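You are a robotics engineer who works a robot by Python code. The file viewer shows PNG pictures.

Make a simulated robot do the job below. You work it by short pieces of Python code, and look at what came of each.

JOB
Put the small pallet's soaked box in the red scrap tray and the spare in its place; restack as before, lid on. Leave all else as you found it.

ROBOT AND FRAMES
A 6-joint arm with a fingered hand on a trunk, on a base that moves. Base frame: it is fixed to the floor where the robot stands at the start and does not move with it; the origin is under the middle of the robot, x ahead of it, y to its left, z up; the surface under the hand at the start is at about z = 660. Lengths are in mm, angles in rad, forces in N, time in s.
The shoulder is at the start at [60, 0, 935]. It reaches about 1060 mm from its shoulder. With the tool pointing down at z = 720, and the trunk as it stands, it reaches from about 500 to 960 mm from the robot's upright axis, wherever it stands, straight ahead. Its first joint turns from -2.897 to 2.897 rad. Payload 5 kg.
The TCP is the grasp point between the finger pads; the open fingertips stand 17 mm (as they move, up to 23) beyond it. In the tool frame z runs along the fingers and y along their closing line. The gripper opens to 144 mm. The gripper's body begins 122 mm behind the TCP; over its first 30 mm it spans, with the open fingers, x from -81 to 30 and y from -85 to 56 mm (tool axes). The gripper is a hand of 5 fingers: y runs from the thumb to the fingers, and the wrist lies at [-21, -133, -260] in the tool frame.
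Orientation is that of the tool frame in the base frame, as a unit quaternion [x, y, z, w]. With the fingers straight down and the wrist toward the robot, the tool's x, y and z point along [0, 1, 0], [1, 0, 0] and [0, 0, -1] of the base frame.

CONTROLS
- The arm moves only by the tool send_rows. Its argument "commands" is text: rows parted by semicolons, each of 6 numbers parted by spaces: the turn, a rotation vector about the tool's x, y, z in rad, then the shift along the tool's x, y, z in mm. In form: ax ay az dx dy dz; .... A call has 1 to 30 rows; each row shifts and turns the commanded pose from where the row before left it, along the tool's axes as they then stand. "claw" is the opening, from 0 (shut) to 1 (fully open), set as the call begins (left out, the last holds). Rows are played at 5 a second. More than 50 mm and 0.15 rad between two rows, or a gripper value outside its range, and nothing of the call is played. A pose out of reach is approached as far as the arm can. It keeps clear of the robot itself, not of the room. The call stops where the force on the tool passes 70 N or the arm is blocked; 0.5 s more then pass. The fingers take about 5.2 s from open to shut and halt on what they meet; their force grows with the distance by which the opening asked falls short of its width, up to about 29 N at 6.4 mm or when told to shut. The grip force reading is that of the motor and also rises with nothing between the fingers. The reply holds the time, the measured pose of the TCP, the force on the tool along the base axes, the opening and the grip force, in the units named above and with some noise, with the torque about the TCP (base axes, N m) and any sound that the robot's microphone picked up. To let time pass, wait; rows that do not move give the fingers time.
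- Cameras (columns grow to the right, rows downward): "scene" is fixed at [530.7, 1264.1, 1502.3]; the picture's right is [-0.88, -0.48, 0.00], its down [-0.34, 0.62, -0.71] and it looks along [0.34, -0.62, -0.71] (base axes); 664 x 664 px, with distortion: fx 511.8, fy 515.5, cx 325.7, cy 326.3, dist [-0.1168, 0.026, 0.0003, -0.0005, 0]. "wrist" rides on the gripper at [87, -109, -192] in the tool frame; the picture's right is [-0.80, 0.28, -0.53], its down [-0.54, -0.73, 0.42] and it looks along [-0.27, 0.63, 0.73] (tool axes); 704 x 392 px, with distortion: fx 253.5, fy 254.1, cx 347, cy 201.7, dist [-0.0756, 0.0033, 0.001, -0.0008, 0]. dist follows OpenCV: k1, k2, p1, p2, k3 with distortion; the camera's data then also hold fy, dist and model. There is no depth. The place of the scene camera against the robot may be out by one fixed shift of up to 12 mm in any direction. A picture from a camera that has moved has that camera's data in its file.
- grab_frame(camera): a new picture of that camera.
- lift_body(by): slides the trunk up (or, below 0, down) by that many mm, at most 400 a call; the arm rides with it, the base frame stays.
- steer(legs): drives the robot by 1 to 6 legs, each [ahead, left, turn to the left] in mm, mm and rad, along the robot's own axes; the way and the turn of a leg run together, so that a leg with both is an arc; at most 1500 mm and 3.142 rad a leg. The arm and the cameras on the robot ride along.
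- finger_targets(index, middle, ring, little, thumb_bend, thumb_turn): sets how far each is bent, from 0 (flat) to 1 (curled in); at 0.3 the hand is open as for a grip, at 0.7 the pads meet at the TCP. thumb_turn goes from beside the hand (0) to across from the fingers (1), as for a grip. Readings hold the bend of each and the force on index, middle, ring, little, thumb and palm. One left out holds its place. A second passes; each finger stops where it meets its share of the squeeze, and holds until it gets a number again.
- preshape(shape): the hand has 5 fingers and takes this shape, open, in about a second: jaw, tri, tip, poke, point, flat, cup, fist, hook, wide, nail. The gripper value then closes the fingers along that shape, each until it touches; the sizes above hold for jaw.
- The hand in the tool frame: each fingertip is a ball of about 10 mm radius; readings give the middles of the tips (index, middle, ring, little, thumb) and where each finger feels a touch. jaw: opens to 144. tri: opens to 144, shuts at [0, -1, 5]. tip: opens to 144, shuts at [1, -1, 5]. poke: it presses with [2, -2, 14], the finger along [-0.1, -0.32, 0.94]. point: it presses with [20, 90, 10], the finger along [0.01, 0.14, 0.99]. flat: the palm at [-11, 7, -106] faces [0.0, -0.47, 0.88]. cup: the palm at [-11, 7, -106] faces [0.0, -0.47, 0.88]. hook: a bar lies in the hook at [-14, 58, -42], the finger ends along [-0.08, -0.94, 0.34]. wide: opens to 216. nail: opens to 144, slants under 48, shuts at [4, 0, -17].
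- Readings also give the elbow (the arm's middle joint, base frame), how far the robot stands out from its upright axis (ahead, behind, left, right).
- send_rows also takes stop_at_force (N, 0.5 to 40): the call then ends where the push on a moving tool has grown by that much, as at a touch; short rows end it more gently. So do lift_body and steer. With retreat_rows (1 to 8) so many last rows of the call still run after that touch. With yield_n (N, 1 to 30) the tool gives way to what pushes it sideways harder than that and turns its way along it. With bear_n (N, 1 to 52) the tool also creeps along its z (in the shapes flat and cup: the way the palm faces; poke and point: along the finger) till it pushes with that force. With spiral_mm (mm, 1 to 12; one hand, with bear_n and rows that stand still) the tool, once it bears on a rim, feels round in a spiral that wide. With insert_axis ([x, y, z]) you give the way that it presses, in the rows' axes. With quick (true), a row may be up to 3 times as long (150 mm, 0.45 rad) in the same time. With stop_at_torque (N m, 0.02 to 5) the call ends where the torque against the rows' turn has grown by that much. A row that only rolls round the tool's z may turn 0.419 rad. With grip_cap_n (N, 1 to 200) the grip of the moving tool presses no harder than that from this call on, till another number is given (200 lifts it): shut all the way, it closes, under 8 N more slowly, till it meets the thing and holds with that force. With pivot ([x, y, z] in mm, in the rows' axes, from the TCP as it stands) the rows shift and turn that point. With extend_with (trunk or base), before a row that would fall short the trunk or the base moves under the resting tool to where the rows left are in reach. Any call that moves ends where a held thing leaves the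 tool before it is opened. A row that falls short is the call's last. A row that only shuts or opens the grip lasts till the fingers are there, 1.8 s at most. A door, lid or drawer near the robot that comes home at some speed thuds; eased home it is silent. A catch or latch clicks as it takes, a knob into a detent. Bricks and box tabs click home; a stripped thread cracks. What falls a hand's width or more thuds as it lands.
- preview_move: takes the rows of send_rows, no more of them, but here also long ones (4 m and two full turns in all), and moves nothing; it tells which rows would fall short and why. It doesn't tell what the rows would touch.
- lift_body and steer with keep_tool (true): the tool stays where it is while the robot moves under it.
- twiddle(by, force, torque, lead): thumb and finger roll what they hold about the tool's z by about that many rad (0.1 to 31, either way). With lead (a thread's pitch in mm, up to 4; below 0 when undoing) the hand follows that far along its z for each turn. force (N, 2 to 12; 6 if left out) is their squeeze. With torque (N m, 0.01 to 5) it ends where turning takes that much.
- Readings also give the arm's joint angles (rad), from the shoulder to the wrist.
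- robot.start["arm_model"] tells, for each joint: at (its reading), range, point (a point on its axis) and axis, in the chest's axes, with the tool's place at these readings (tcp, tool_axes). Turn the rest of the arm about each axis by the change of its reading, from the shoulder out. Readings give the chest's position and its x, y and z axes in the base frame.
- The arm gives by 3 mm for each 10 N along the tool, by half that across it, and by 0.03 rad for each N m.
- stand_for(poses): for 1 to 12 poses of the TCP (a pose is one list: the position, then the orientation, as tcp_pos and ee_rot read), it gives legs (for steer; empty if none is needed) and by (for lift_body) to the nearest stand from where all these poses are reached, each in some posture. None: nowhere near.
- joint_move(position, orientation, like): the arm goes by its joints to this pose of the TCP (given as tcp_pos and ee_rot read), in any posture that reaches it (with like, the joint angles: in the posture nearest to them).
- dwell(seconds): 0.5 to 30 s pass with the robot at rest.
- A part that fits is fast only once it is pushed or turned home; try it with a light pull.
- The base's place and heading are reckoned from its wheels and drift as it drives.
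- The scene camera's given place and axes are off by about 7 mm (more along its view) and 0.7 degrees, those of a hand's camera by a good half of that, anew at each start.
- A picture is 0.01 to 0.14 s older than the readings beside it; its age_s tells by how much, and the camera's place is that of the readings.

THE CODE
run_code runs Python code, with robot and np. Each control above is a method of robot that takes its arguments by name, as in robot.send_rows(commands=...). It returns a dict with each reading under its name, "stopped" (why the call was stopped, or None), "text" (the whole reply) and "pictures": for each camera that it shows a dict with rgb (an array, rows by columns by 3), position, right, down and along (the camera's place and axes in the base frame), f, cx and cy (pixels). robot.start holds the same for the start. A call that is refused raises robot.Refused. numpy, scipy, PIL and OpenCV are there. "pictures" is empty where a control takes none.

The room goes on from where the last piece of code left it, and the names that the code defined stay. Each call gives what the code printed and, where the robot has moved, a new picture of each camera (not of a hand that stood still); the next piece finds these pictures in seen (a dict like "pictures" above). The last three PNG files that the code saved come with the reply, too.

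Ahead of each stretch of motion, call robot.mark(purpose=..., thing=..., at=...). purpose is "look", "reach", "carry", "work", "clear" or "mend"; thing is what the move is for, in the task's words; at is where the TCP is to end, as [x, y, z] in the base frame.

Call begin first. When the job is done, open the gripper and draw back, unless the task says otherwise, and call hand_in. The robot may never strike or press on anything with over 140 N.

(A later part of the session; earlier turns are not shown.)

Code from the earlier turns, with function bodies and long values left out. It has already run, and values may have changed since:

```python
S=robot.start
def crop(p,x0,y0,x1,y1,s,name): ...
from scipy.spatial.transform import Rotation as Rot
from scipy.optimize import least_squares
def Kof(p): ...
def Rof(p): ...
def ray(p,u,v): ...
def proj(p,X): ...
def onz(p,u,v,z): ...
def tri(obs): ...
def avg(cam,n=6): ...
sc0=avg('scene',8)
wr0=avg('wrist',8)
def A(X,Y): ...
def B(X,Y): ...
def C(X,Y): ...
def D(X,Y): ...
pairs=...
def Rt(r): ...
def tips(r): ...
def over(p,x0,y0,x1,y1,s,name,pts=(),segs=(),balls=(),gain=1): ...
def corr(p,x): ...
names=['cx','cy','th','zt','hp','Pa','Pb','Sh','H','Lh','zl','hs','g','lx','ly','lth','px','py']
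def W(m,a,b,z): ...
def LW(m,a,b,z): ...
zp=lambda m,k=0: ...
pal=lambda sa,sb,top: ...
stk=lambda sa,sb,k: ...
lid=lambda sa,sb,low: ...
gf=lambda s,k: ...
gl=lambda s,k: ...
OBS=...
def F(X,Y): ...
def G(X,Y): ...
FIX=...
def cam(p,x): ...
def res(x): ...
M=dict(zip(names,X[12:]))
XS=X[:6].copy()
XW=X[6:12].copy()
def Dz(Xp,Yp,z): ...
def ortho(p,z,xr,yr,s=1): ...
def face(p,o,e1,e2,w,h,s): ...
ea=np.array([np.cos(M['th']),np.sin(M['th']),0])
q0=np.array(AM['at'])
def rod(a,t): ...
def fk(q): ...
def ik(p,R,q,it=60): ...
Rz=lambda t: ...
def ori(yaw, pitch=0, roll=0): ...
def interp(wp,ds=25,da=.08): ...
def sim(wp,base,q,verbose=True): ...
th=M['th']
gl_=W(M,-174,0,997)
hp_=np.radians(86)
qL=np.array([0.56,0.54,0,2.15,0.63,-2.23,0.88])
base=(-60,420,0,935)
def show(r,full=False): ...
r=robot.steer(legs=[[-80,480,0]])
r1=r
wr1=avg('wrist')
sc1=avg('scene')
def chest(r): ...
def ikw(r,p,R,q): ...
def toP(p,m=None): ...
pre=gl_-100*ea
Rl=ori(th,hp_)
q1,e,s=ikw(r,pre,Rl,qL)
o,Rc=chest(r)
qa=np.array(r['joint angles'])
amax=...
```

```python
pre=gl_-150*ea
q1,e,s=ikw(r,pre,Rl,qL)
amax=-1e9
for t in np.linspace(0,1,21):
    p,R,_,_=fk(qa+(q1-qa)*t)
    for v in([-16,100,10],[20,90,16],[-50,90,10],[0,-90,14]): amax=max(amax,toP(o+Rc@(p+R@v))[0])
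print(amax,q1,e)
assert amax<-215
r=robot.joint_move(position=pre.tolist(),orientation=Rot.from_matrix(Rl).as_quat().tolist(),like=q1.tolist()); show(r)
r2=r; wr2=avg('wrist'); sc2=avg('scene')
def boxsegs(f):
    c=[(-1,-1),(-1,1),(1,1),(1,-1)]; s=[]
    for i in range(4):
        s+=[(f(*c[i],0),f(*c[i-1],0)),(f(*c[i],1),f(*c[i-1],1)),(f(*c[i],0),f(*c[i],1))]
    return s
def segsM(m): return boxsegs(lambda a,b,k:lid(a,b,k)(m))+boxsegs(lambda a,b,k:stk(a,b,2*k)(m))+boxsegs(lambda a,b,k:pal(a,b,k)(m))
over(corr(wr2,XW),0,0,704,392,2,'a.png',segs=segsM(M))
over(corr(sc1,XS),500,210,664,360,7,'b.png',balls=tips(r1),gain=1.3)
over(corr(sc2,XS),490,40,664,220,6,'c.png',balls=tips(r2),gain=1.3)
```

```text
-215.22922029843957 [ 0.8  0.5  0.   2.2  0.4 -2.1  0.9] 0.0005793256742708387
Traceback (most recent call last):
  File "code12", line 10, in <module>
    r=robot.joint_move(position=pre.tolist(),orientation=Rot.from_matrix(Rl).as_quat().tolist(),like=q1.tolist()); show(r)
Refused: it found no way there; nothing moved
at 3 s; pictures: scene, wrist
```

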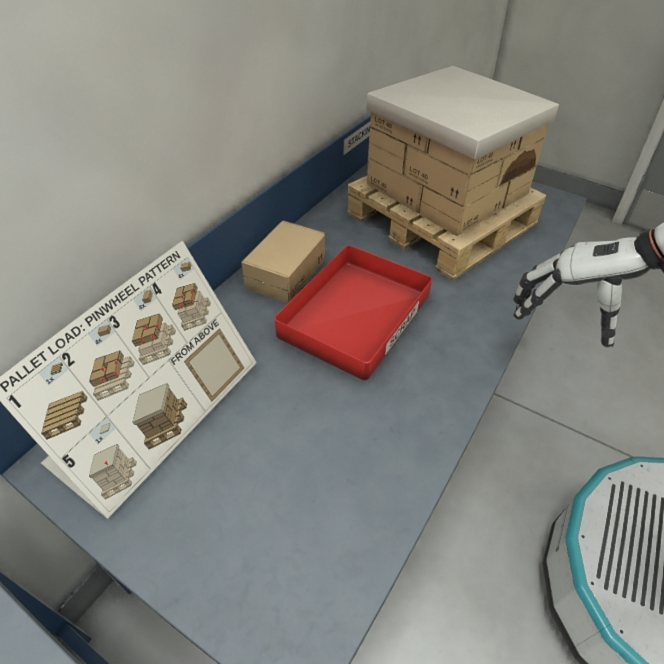

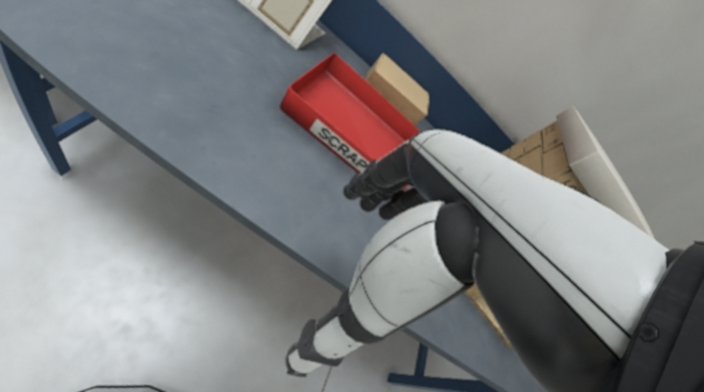

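```python
def rows(poses,start):
    p,R=start; out=[]
    for p1,R1 in poses:
        d=R.T@(np.array(p1)-p); rv=Rot.from_matrix(R.T@R1).as_rotvec()
        out.append(' '.join('%.5f'%v for v in rv)+' '+' '.join('%.3f'%v for v in d)); p,R=np.array(p1,float),R1
    return '; '.join(out)
cur=(np.array(r['tcp_pos']),Rt(r))
print(robot.preview_move(commands=rows([(pre,Rl)],cur))['text'])
print(robot.stand_for(poses=[pre.tolist()+Rot.from_matrix(Rl).as_quat().tolist(),gl_.tolist()+Rot.from_matrix(Rl).as_quat().tolist(),[515,860,688]+Rot.from_matrix(ori(.08,hp_)).as_quat().tolist()])['text'])
def jpath(r,qa,qb,n):
    o,Rc=chest(r); out=[]
    for t in np.linspace(0,1,n+1)[1:]:
        p,R,_,_=fk(qa+(qb-qa)*t); out.append((o+Rc@p,Rot.from_matrix(Rc@R).as_matrix()))
    return out
print(robot.preview_move(commands=rows(jpath(r,qa,q1,20),cur))['text'])
```

```text
would fall short: row 1 (row 1: joint 3, 6 at its end (1 is at the shoulder); short by 208.0 mm and 0.803 rad; another posture of the arm reaches the last pose; with extend_with the robot looks for a place from which the rows are in reach)
fingertips at the last pose, as now bent (base frame): [[545.0, 109.0, 1076.0], [537.0, 85.0, 1077.0], [524.0, 66.0, 1078.0], [492.0, 54.0, 1077.0], [529.0, 106.0, 913.0]]
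legs: []
by: -100.0
every row is in reach
fingertips at the last pose, as now bent (base frame): [[545.0, 109.0, 1076.0], [537.0, 85.0, 1077.0], [524.0, 66.0, 1079.0], [492.0, 54.0, 1077.0], [529.0, 106.0, 913.0]]
at 3 s; pictures: scene, wrist
```

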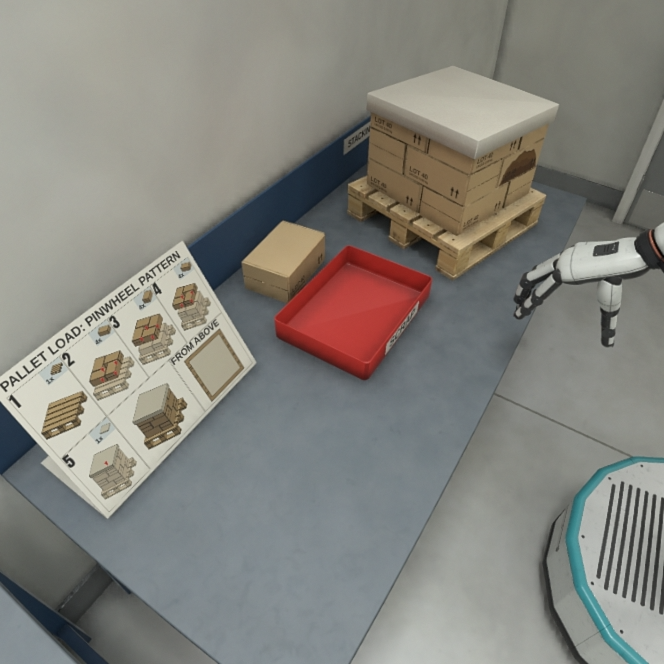

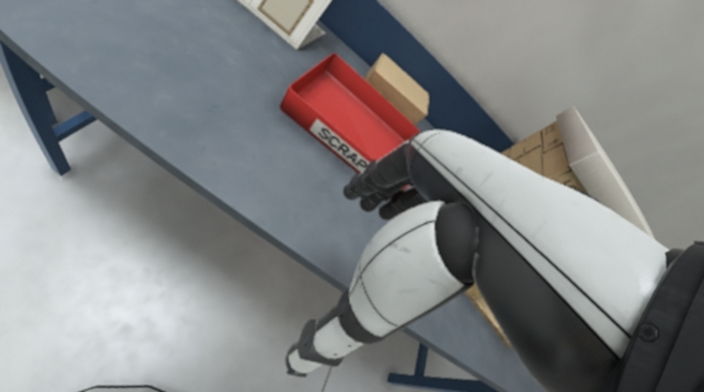

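```python
r=robot.send_rows(commands=rows(jpath(r,qa,q1,20),cur),claw=0.48); show(r,True)
r2=r; wr2=avg('wrist'); sc2=avg('scene')
def boxsegs(f):
    c=[(-1,-1),(-1,1),(1,1),(1,-1)]; s=[]
    for i in range(4):
        s+=[(f(*c[i],0),f(*c[i-1],0)),(f(*c[i],1),f(*c[i-1],1)),(f(*c[i],0),f(*c[i],1))]
    return s
def segsM(m): return boxsegs(lambda a,b,k:lid(a,b,k)(m))+boxsegs(lambda a,b,k:stk(a,b,2*k)(m))+boxsegs(lambda a,b,k:pal(a,b,k)(m))
over(corr(wr2,XW),0,0,704,392,2,'a.png',segs=segsM(M))
over(corr(sc1,XS),500,210,664,360,7,'b.png',balls=tips(r1),gain=1.3)
over(corr(sc2,XS),490,80,664,260,6,'c.png',balls=tips(r2),gain=1.3)
```

```text
time_s: 8.1
tcp_pos: [532.5, 103.9, 994.9]
ee_rot: [0.603, 0.417, 0.389, 0.558]
force: [-0.2, 0.6, 0.4]
moment: [0.01, 0.04, 0.0]
finger_gap: 69.1
grip_force: 0.1
shape: jaw
bend: [0.51, 0.51, 0.51, 0.51, 0.5, 1.0]
finger forces: [0.0, 0.0, 0.0, 0.1, 0.1, 0.1]
fingertips: [[7.5, 45.4, 5.7], [-15.2, 44.6, 5.4], [-39.5, 44.7, 0.5], [-59.1, 47.9, -16.5], [-0.1, -46.3, 3.9]]
joint angles: [0.796, 0.476, 0.0, 2.201, 0.361, -2.122, 0.929]
elbow: [119.2, 339.0, 1232.3]
joints allow a turn about the tool's z of: [2.443, -3.316]
trunk travel left (down, up): [-344.0, 246.0]
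robot x, y, heading: [-78.8, 477.0, -0.003]
stands out: [639.0, 319.0, 319.0, 437.0]
chest position: [-77.0, 477.8, 935.3]
chest axes: [[1.0, -0.0021, -0.0007], [0.0021, 1.0, 0.0006], [0.0007, -0.0006, 1.0]]
at 8 s; pictures: scene, wrist, a.png, b.png, c.png
```

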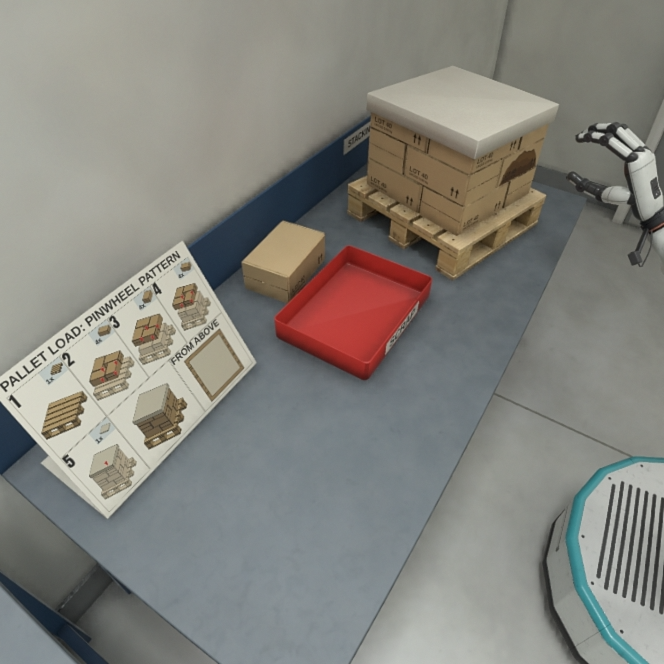

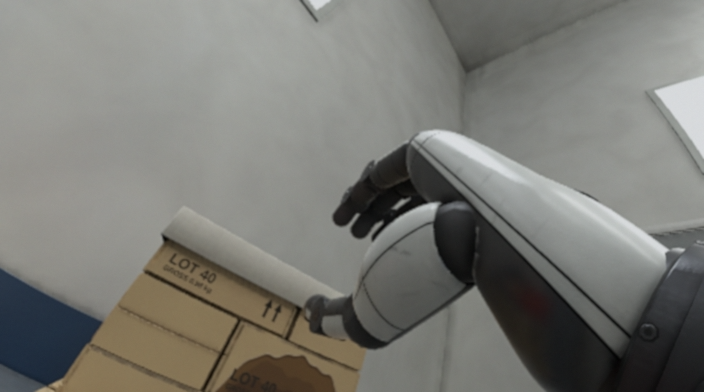

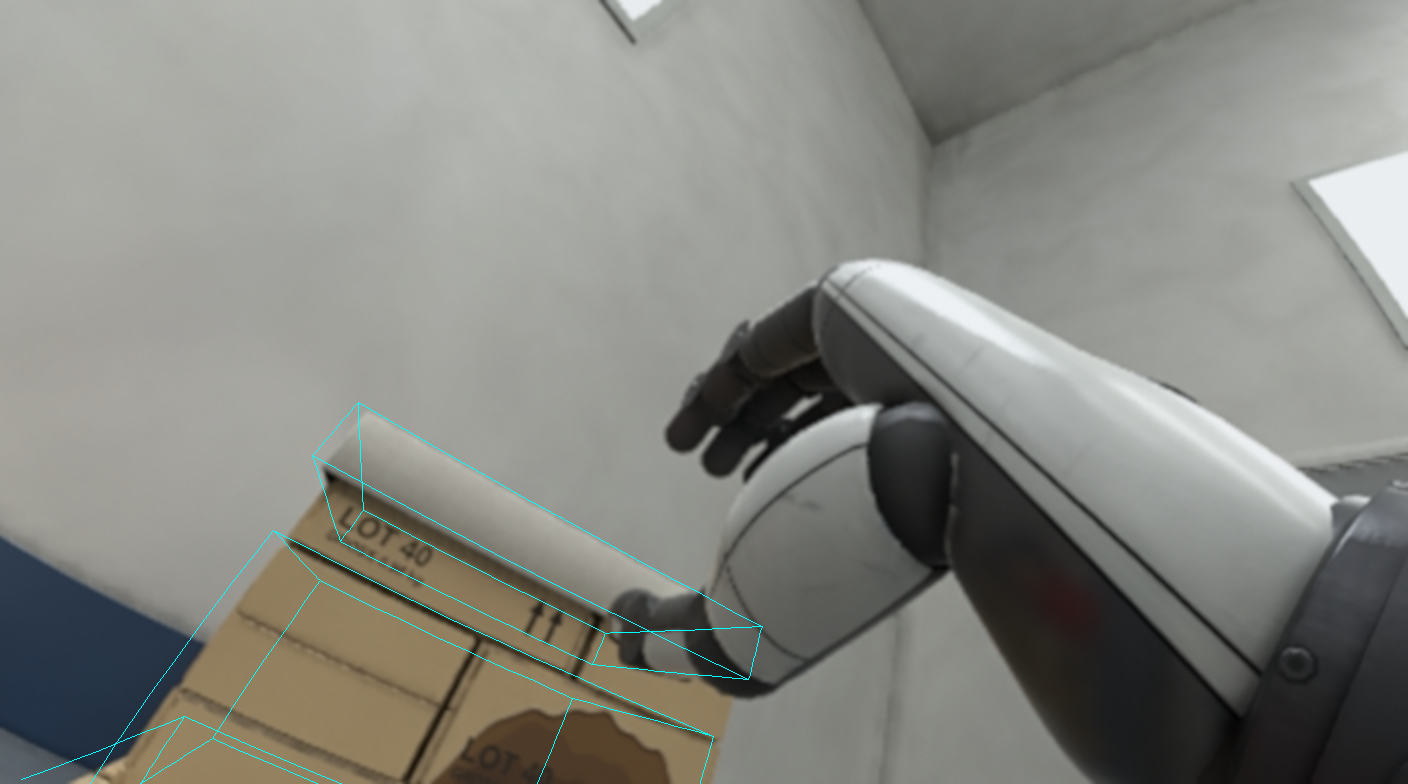

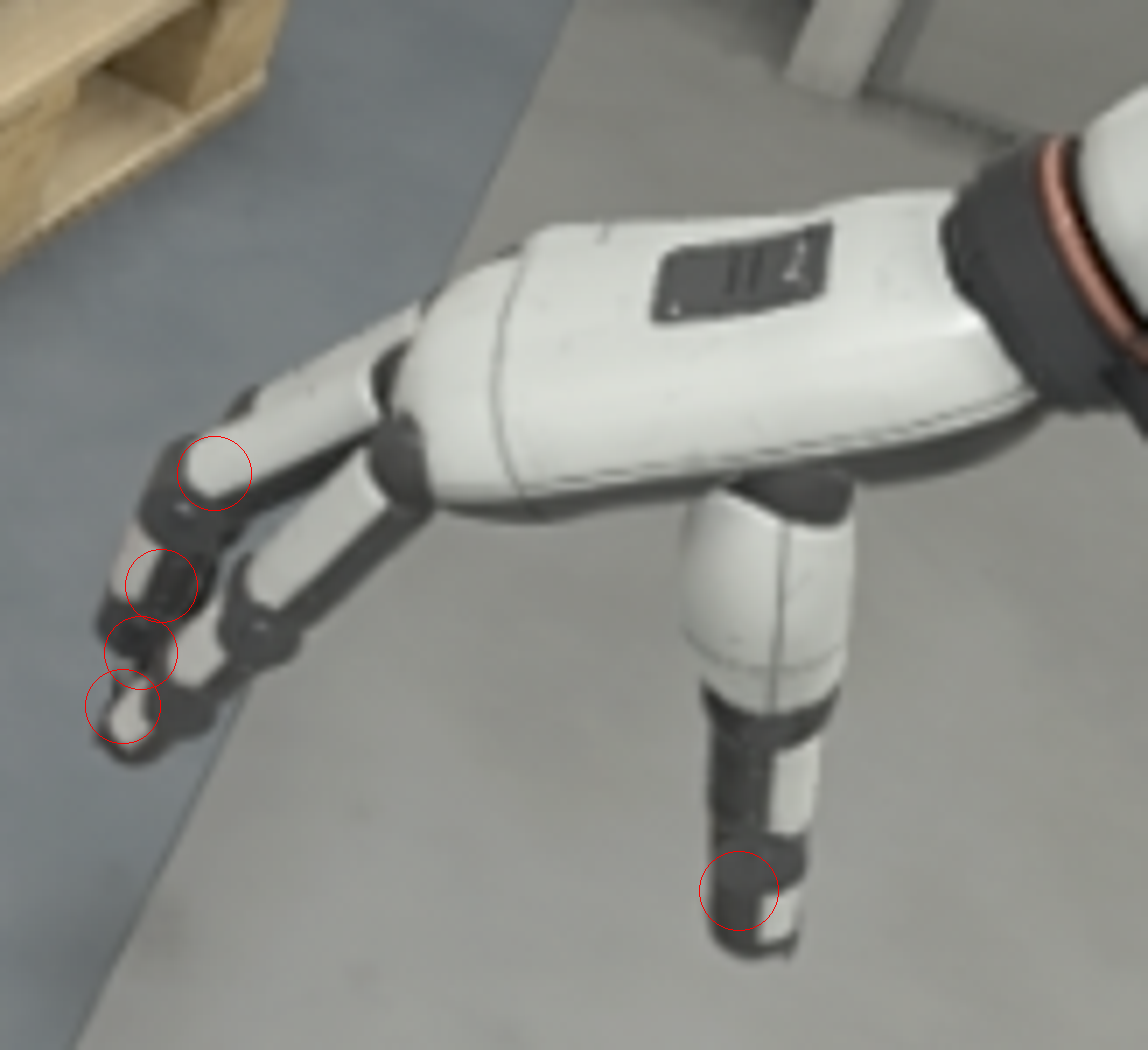

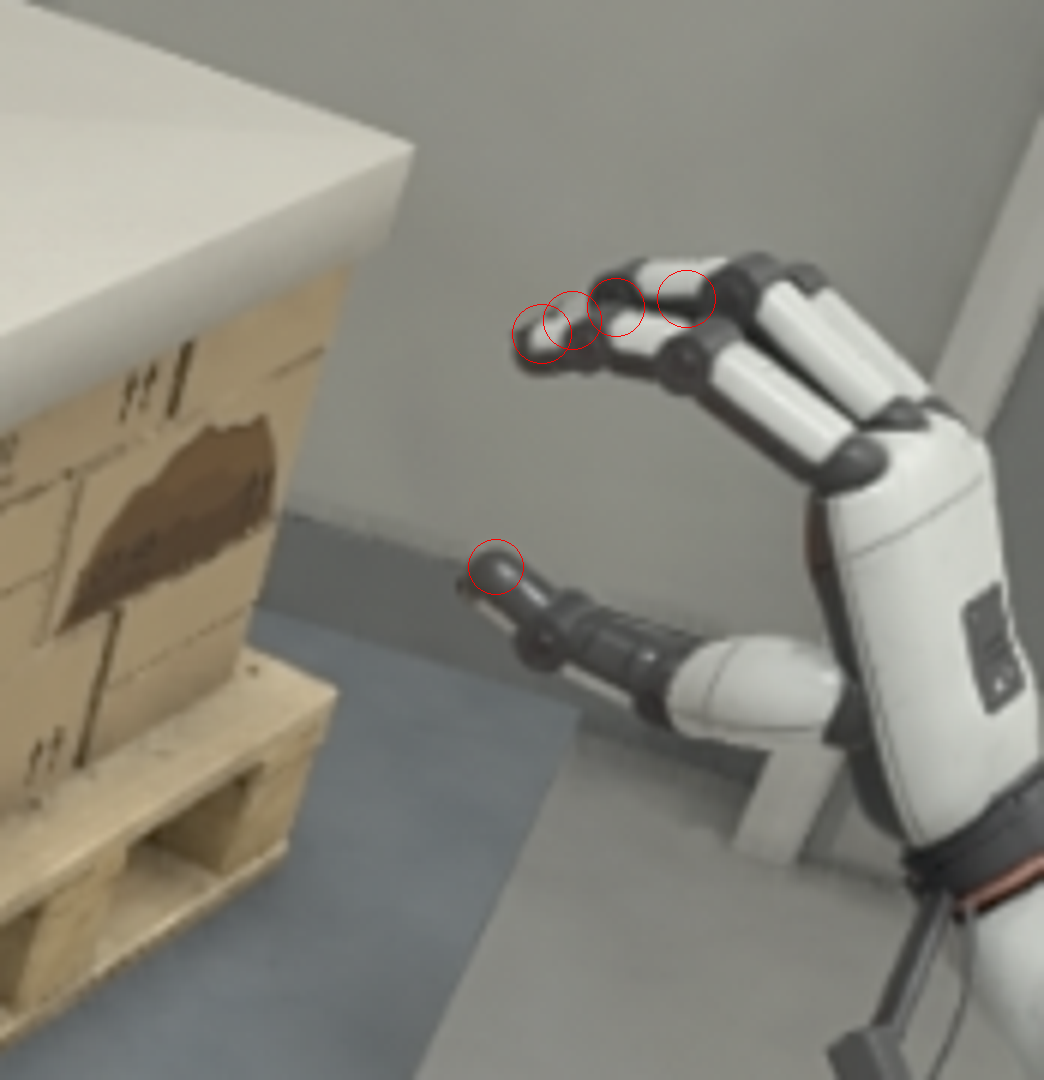

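```python
crop(wr2,40,190,400,392,4,'a.png')
crop(wr1,260,20,460,200,6,'b.png')
crop(wr1,490,90,670,250,6,'c.png')
```

```text
at 8 s; pictures: a.png, b.png, c.png
```

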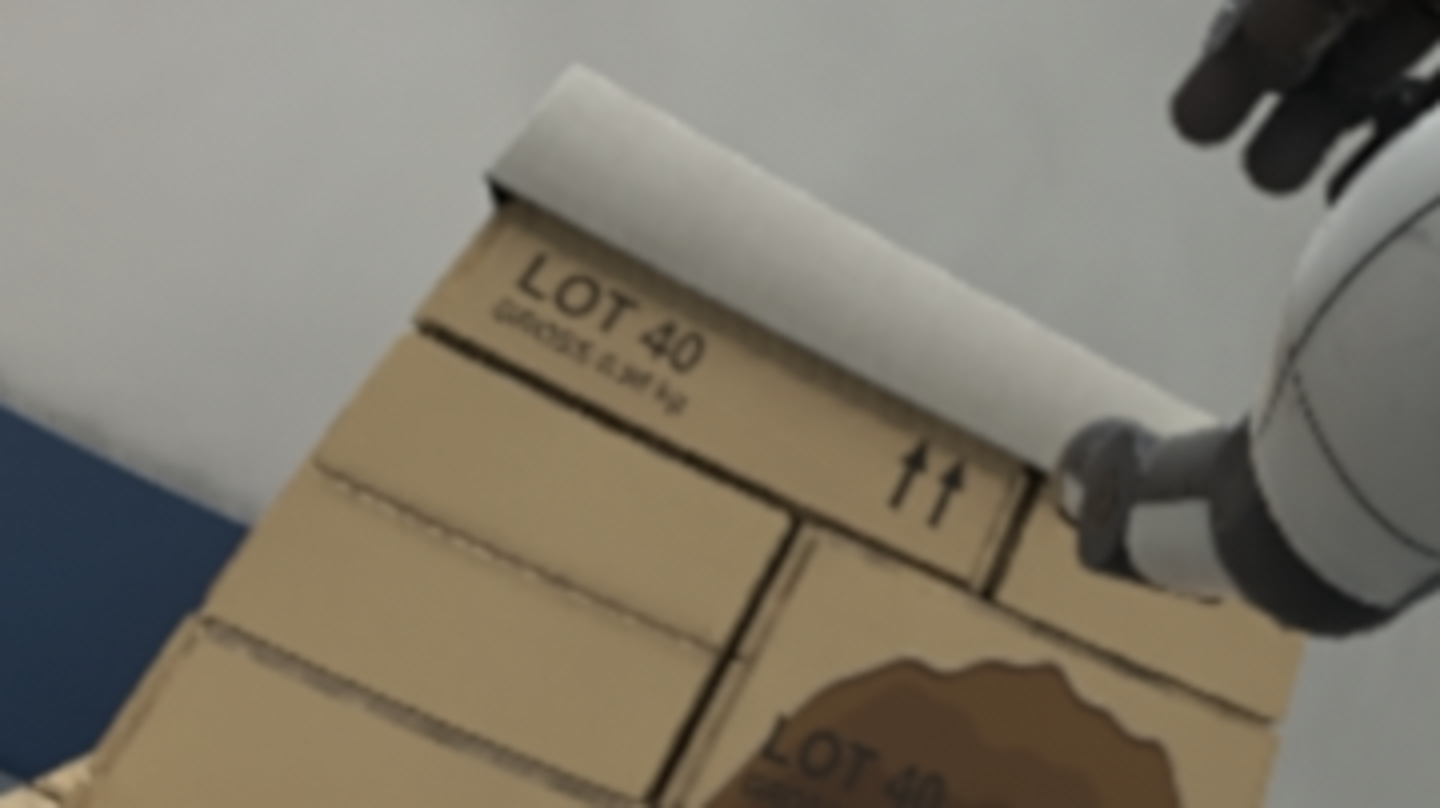

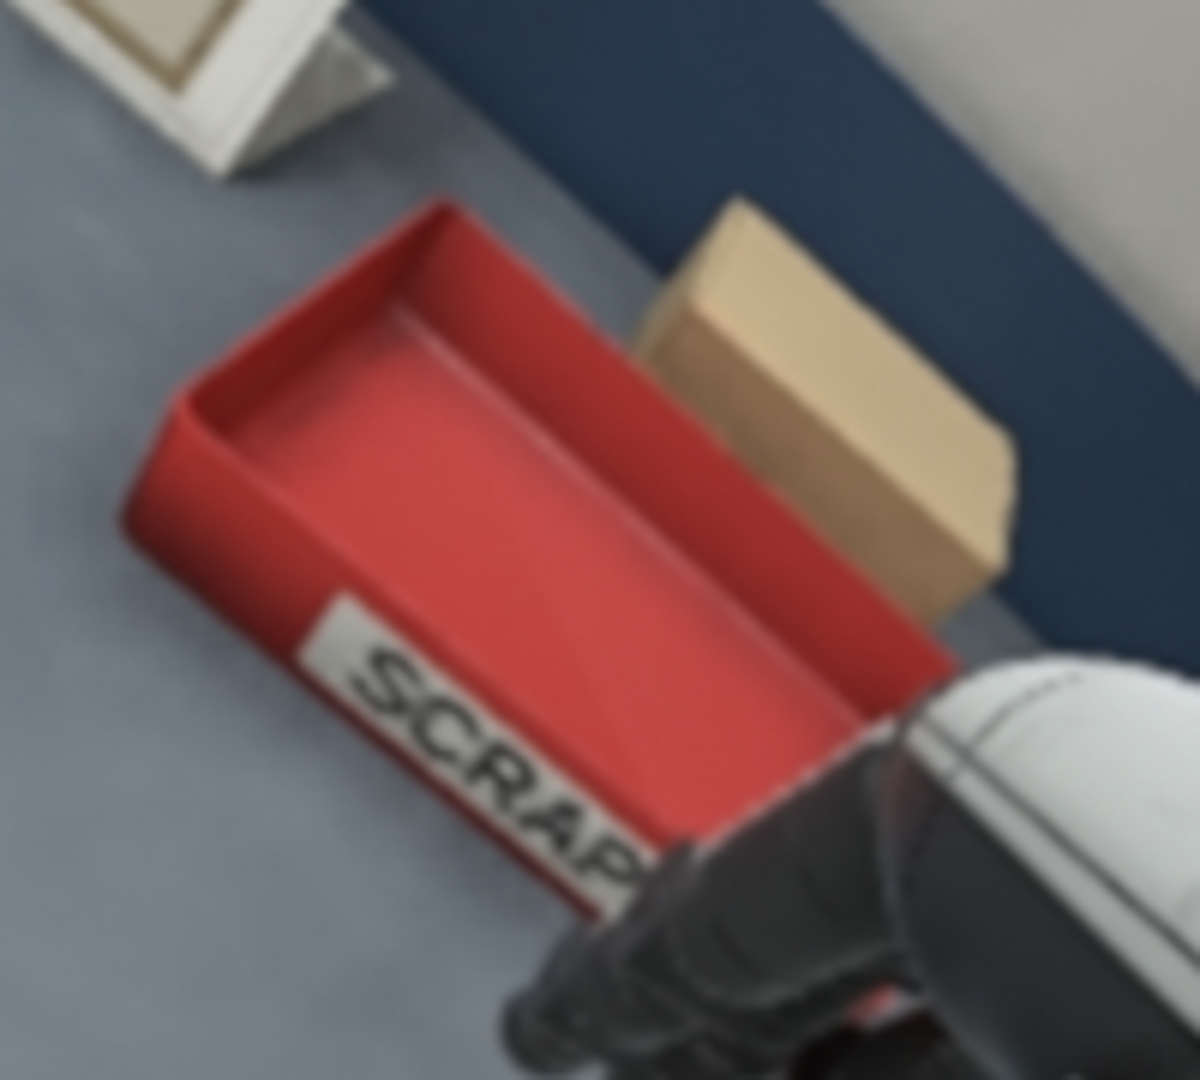

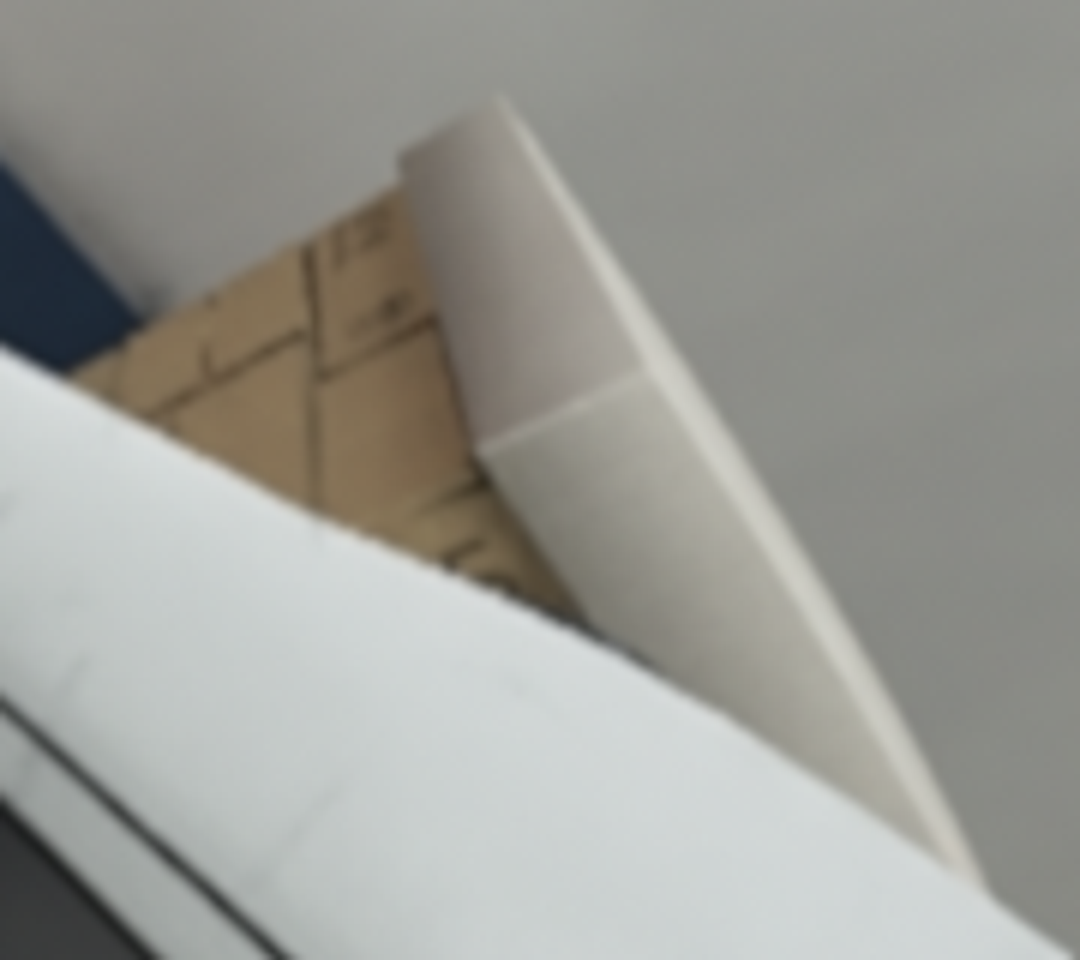

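```python
def V(p,x0,y0,s): return lambda X,Y:(p,x0+X/s-.5,y0+Y/s-.5)
E=V(wr2,40,190,4); H1=V(wr1,260,20,6); H2=V(wr1,490,90,6); F1=V(sc0,500,210,7); F2=V(sc0,490,80,6)
wr0['st']=0; wr1['st']=1; wr2['st']=1
PAR={n:[M[n],None,None] for n in names}
for n,s in dict(lx=3,ly=3,lth=.02,px=3,py=3).items(): PAR[n]=[0,0,s]
PAR['zt']=[665,660,10]
for i in range(6):
    PAR['s%d'%i]=[XS[i],0,8 if i<3 else .008]; PAR['w%d'%i]=[XW[i],0,3 if i<3 else .005]
STAND={}
def newstand(k,r):
    STAND[k]=np.array(r['robot x, y, heading'][:2]+[0])
    for n,s in(('x',10),('y',10),('t',.015)): PAR['d%s%d'%(n,k)]=[0,0,s]
newstand(1,r1)
def toW(m,k,p):
    if k==0: return np.array(p,float)
    return (np.array(p)-STAND[k])@Rz(m['dt%d'%k]).T+STAND[k]+[m['dx%d'%k],m['dy%d'%k],0]
def toO(m,k,p):
    if k==0: return np.array(p,float)
    return (np.array(p)-STAND[k]-[m['dx%d'%k],m['dy%d'%k],0])@Rz(m['dt%d'%k])+STAND[k]
def camW(m,p):
    if p['rgb'].shape[0]==664: return corr(p,np.array([m['s%d'%i] for i in range(6)]))
    q=corr(p,np.array([m['w%d'%i] for i in range(6)])); k=p['st']
    if k:
        q['position']=toW(m,k,q['position'])
        for n in('right','down','along'): q[n]=Rz(m['dt%d'%k])@q[n]
    return q
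for n,v in dict(spx=1101,spy=430,spt=.05,BL=192,BW=125).items(): PAR[n]=[v,None,None]
spc=lambda a,b,k:(lambda m:np.array([m['spx'],m['spy'],m['zt']+k*m['H']])+Rz(m['spt'])@[a*m['BW']/2,b*m['BL']/2,0])
OB=[(f,o,.6 if o[0] is sc0 else 1.0) for f,o in OBS]
OB+=[(f,o,.9) for f,o in [(lid(-1,1,0),E(577,61)),(lid(-1,1,1),E(485,177)),(stk(-1,1,2),E(414,325)),(stk(-1,1,1),E(196,614)),(stk(-1,-1,2),E(1281,725)),(gf(1,2),E(799,516)),(gf(-1,2),E(987,597)),(gf(1,1),E(653,805)),
 (lid(1,1,0),H2(500,92)),(lid(1,1,1),H2(395,157)),(lid(-1,1,0),H2(645,373)),(lid(-1,1,1),H2(478,450)),(stk(1,1,2),H2(308,243)),(gl(-1,2),H2(320,380)),(gl(1,2),H2(314,328)),
 (spc(-1,1,1),H1(688,297)),(spc(1,1,1),H1(738,193)),(spc(1,-1,1),H1(1019,443)),(spc(-1,-1,1),H1(1005,574))]]
OB+=[(f,o,.6) for f,o in [(spc(-1,1,1),D(236,309)),(spc(-1,-1,1),D(381,130)),(spc(1,-1,1),D(212,81)),(spc(1,1,1),D(46,248)),(spc(1,1,0),D(62,353)),(stk(-1,-1,0),F2(244,645))]]
fx=lambda k,p:(lambda m:toW(m,k,p))
OB+=[(fx(0,P_),o,s*1.3) for P_,o,s in FIX]
OB+=[(fx(1,tips(r1)[0]),F1(134,731),.9),(fx(1,tips(r1)[4]),F1(749,922),.9),(fx(1,tips(r2)[0]),F2(542,347),.9),(fx(1,tips(r2)[4]),F2(493,575),.9),(fx(1,tips(r2)[0]),E(1206,108),2),(fx(1,tips(r2)[1]),E(1279,158),2)]
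FREE=[pairs['nail'],pairs['nail mid'],(H1(222,182),(sc0,1026/4-.5,230+530/4-.5)),(H1(343,590),D(626,572)),(H1(296,660),D(621,622))]
EXTRA=[]
def fit(keys=None,obs=None,verbose=True):
    global M
    keys=keys or list(PAR); obs=obs or OB
    def res(x):
        m={n:v[0] for n,v in PAR.items()}; m.update(zip(keys,x)); r=[]; cc={}
        def cm(p):
            if id(p) not in cc: cc[id(p)]=camW(m,p)
            return cc[id(p)]
        for f,(p,u,v),s in obs: r+=list((proj(cm(p),f(m))[0]-[u,v])/s)
        for o in FREE: r+=list(np.array(tri([(cm(p),u,v) for p,u,v in o])[1])/.9)
        r+=[f(m) for f in EXTRA]
        r+=[(m[n]-PAR[n][1])/PAR[n][2] for n in keys if PAR[n][2]]
        return np.array(r)
    sol=least_squares(res,[PAR[n][0] for n in keys],x_scale='jac',loss='soft_l1',f_scale=2,max_nfev=40)
    sd=np.sqrt(np.diag(np.linalg.pinv(sol.jac.T@sol.jac)))
    for n,v in zip(keys,sol.x): PAR[n][0]=v
    M={n:v[0] for n,v in PAR.items()}
    if verbose: print(sol.cost,', '.join('%s %.4g±%.2g'%(n,M[n],s) for n,s in zip(keys,sd))); print(sol.fun)
fit()
over(camW(M,wr2),0,130,440,392,3,'a.png',segs=segsM(M),balls=toW(M,1,tips(r2)))
print(toO(M,1,LW(M,-M['Lh'],0,M['zl']-M['hs']/2)),M['th']-M['dt1'])
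```

```text
76.81023972931295 cx 839.2±1.5, cy -8.891±1.2, th -0.3571±0.0041, zt 665.7±1.8, hp 97.41±1.2, Pa 199.2±1.2, Pb 197.1±1.4, Sh 160.9±0.64, H 83.65±0.5, Lh 170.5±0.68, zl 1018±0.81, hs 42.74±0.76, g 33.49±0.41, lx 0.5477±0.98, ly -1.368±0.87, lth 0.0008821±0.0036, px -0.1683±1.1, py 1.953±1.4, s0 0.07053±4.4, w0 4.132±0.9, s1 1.514±3.1, w1 1.066±1.1, s2 -0.9324±4.4, w2 4.752±0.56, s3 0.006463±0.0022, w3 -0.002521±0.0025, s4 0.003604±0.003, w4 -0.007272±0.0019, s5 0.001362±0.0028, w5 -0.003336±0.0018, dx1 -1.866±1.7, dy1 3.286±3.4, dt1 0.008921±0.0039, spx 1105±2.8, spy 427.5±2.5, spt 0.04096±0.0082, BL 193.5±1.8, BW 127.3±1.7
[ 2.  -1.8 -0.  -1.2 -1.1  0.4 -0.4  0.   0.7 -0.3 -0.8 -0.3  0.3 -1.   0.1  0.2 -2.4  1.2 -0.6  1.6 -1.4  0.  -0.2 -2.7  0.4  0.4 -0.2 -0.1  0.1
 -2.2  0.2 -0.1  0.2 -2.7  1.3 -0.2 -0.2 -0.3 -0.4 -0.4 -0.4  1.   0.6  0.6  0.3 -0.5  0.1  0.4 -0.3 -0.5 -0.2  0.9 -2.1  1.2 -1.3  0.8 -0.2 -1.6
  0.2  0.1 -0.   1.   1.  -2.8  2.2  0.5 -1.5  0.6 -1.3  2.2  0.   0.7  1.   0.6  0.2 -0.6  0.6 -0.4  1.   1.1 -0.3  1.6  0.2 -0.5 -0.7 -0.2  1.1
 -1.4  0.5  0.6  0.7  0.1 -0.9  0.7 -0.4 -0.2 -0.8  0.  -0.1 -0.4  1.2 -1.3  0.1  0.2 -0.5 -1.1 -0.4  1.4 -0.1 -0.1  0.8 -0.3 -0.2  0.5 -0.4  0.1
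  0.6 -1.4 -0.7 -0.   1.7  0.2 -0.8 -0.3  0.3 -0.2  0.2  0.7 -3.6  8.7  0.6  0.2  1.1 -0.  -0.3  0.4 -0.2  0.4 -0.1 -0.2  0.4 -0.6 -1.   0.  -0.1
 -1.3 -0.6 -0.9 -0.1  0.1  0.2  0.4 -0.2  0.1  0.8  0.8  0.4  0.4  0.   0.   1.1  1.1  0.2  0.2  0.6  0.2 -0.5  0.  -0.1  0.7  0.   1.4  0.2  0.4
 -0.1  1.6  0.8 -0.5  0.5 -1.5  0.2 -0.7 -0.2  0.3  0.6]
[677.4  39.1 996.7] -0.36597725159796773
at 8 s; pictures: a.png
```

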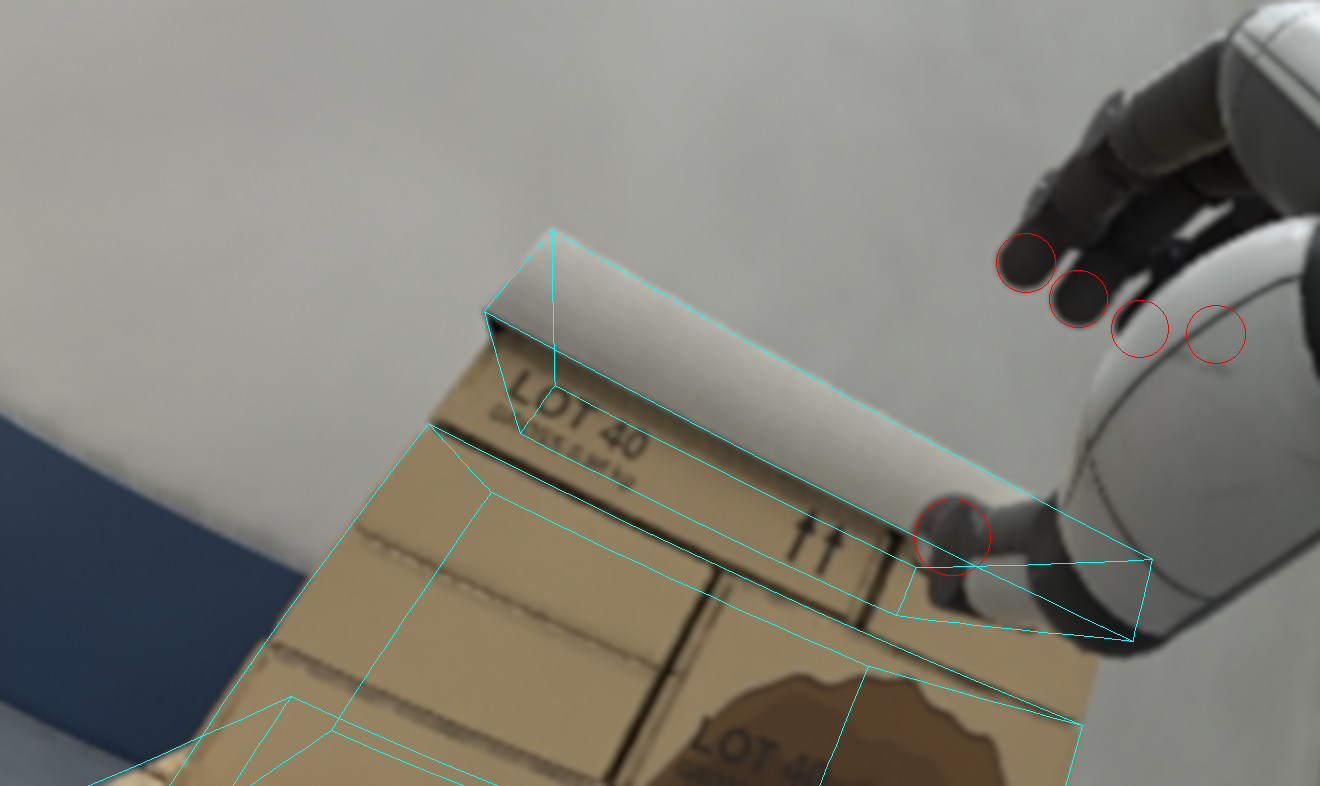

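```python
OB=[o for o in OB if o[1][1:]!=F2(244,645)[1:]]
ST=1
def PO(a,b,z): return toO(M,ST,W(M,a,b,z))
def yawO(): return M['th']-M['dt%d'%ST]
def inP(p): return toP(toW(M,ST,p))
def pose(r): return (np.array(r['tcp_pos']),Rt(r))
def smooth(wp,vmax=40,amax=12,wmax=.11,rad=40,vend=0):
    # rounded, speed-ramped path through waypoints, one pose a row
    L=vmax/wmax; P=[np.array(wp[0][0],float)]; Rr=wp[0][1]; Q=[np.zeros(3)]
    for p,R in interp(wp,1.,1./L): P.append(p); Q.append(Rot.from_matrix(Rr.T@R).as_rotvec())
    Z=np.c_[np.array(P),np.array(Q)*L]; n=len(Z); Z2=Z.copy()
    for i in range(n):
        k=min(rad,i,n-1-i); Z2[i]=Z[i-k:i+k+1].mean(0)
    d=np.diff(Z2,axis=0); s=np.r_[0,np.cumsum(np.maximum(np.linalg.norm(d[:,:3],axis=1),np.linalg.norm(d[:,3:],axis=1)))]
    N=1
    while True:
        v=np.array([min(vmax,amax*(i+.7),vend+amax*(N-i-.3)) for i in range(N)])
        if v.sum()>=s[-1]: break
        N+=1
    t=np.cumsum(v)/v.sum()*s[-1]; O=np.array([np.interp(t,s,Z2[:,j]) for j in range(6)]).T
    return [(z[:3],Rr@Rot.from_rotvec(z[3:]/L).as_matrix()) for z in O]
def go(wps,vmax=40,amax=12,wmax=.11,rad=40,start=None,hold=0,dry=False,vend=0,**kw):
    global r,CMD
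    st=start or pose(r); ps=smooth([st]+list(wps),vmax,amax,wmax,rad,vend); ps+=[ps[-1]]*hold
    assert len(ps)<=30,len(ps)
    c=rows(ps,st); t=robot.preview_move(commands=c)['text']
    if dry: print(len(ps),t); return ps
    assert t.startswith('every row'),t
    r=robot.send_rows(commands=c,**kw); CMD=ps[-1]
    print(len(ps),'rows; stopped',r['stopped'],'err',np.array(r['tcp_pos'])-CMD[0],'F',r['force'],'M',r['moment'],'gap',r['finger_gap'],'ff',r['finger forces'],{k:v for k,v in r.items() if k not in S and 'allow' not in k})
    return r
def snap(n=5):
    w=avg('wrist',n); w['st']=ST; return avg('scene',n),w
robot.mark(purpose='reach',thing='lid',at=PO(-174,-1.4,996.5).tolist())
r=robot.preshape(shape='tri'); print(r['fingertips'],r['bend'],r['finger_gap'])
scT,wrT=snap(); rT=r
hp_=np.radians(85); Rl=ori(yawO(),hp_)
go([(PO(-215,-1.4,996.5),Rl),(PO(-182,-1.4,996.5),Rl)],vmax=12,amax=4,claw=.42,hold=2)
show(r,True); print(inP(tips(r)))
sc3,wr3=snap(); r3=r
over(camW(M,wr3),60,130,440,392,3.5,'a.png',segs=segsM(M),balls=toW(M,1,tips(r)))
over(camW(M,sc3),460,90,620,230,7,'b.png',balls=toW(M,1,tips(r)),gain=1.3)
over(camW(M,scT),490,80,664,260,6,'c.png',balls=toW(M,1,tips(rT)),gain=1.3)
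```

```text
[[11.6, 80.2, 5.3], [-12.6, 81.8, 5.1], [-36.3, -11.8, -76.0], [-53.1, -12.6, -80.9], [0.2, -82.1, 3.1]] [0.31, 0.3, 0.94, 0.93, 0.32, 0.97] 137.9
17 rows; stopped None err [ 0.8 -0.2  1.1] F [0.4, 1.2, 1.3] M [-0.02, -0.02, 0.02] gap 58.5 ff [0.0, 0.1, 0.1, 0.1, 0.0, 0.0] {'mean force': [0.12, 0.05, 0.12]}
time_s: 12.8
tcp_pos: [667.0, 43.3, 997.6]
ee_rot: [0.605, 0.416, 0.384, 0.559]
force: [0.4, 1.2, 1.3]
mean force: [0.12, 0.05, 0.12]
moment: [-0.02, -0.02, 0.02]
finger_gap: 58.5
grip_force: 0.0
shape: tri
bend: [0.53, 0.53, 0.95, 0.96, 0.54, 1.0]
finger forces: [0.0, 0.1, 0.1, 0.1, 0.0, 0.0]
fingertips: [[11.5, 40.1, 5.7], [-12.8, 39.8, 6.1], [-35.6, -9.8, -78.0], [-51.0, -10.8, -87.9], [0.1, -42.0, 3.7]]
joint angles: [0.7, 0.716, 0.0, 1.73, 0.267, -1.775, 0.763]
elbow: [179.6, 310.4, 1175.0]
joints allow a turn about the tool's z of: [2.443, -3.316]
trunk travel left (down, up): [-344.0, 246.0]
robot x, y, heading: [-78.8, 477.0, -0.003]
stands out: [775.0, 319.0, 319.0, 490.0]
chest position: [-76.6, 477.6, 935.3]
chest axes: [[1.0, -0.002, -0.0011], [0.002, 1.0, 0.0008], [0.0011, -0.0008, 1.0]]
[[-172.4   10.2 1037.1]
 [-172.   -14.1 1036.8]
 [-259.8  -36.8  994. ]
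 [-269.7  -52.2  993.8]
 [-180.9   -1.2  955.4]]
at 13 s; pictures: scene, wrist, a.png, b.png, c.png
```

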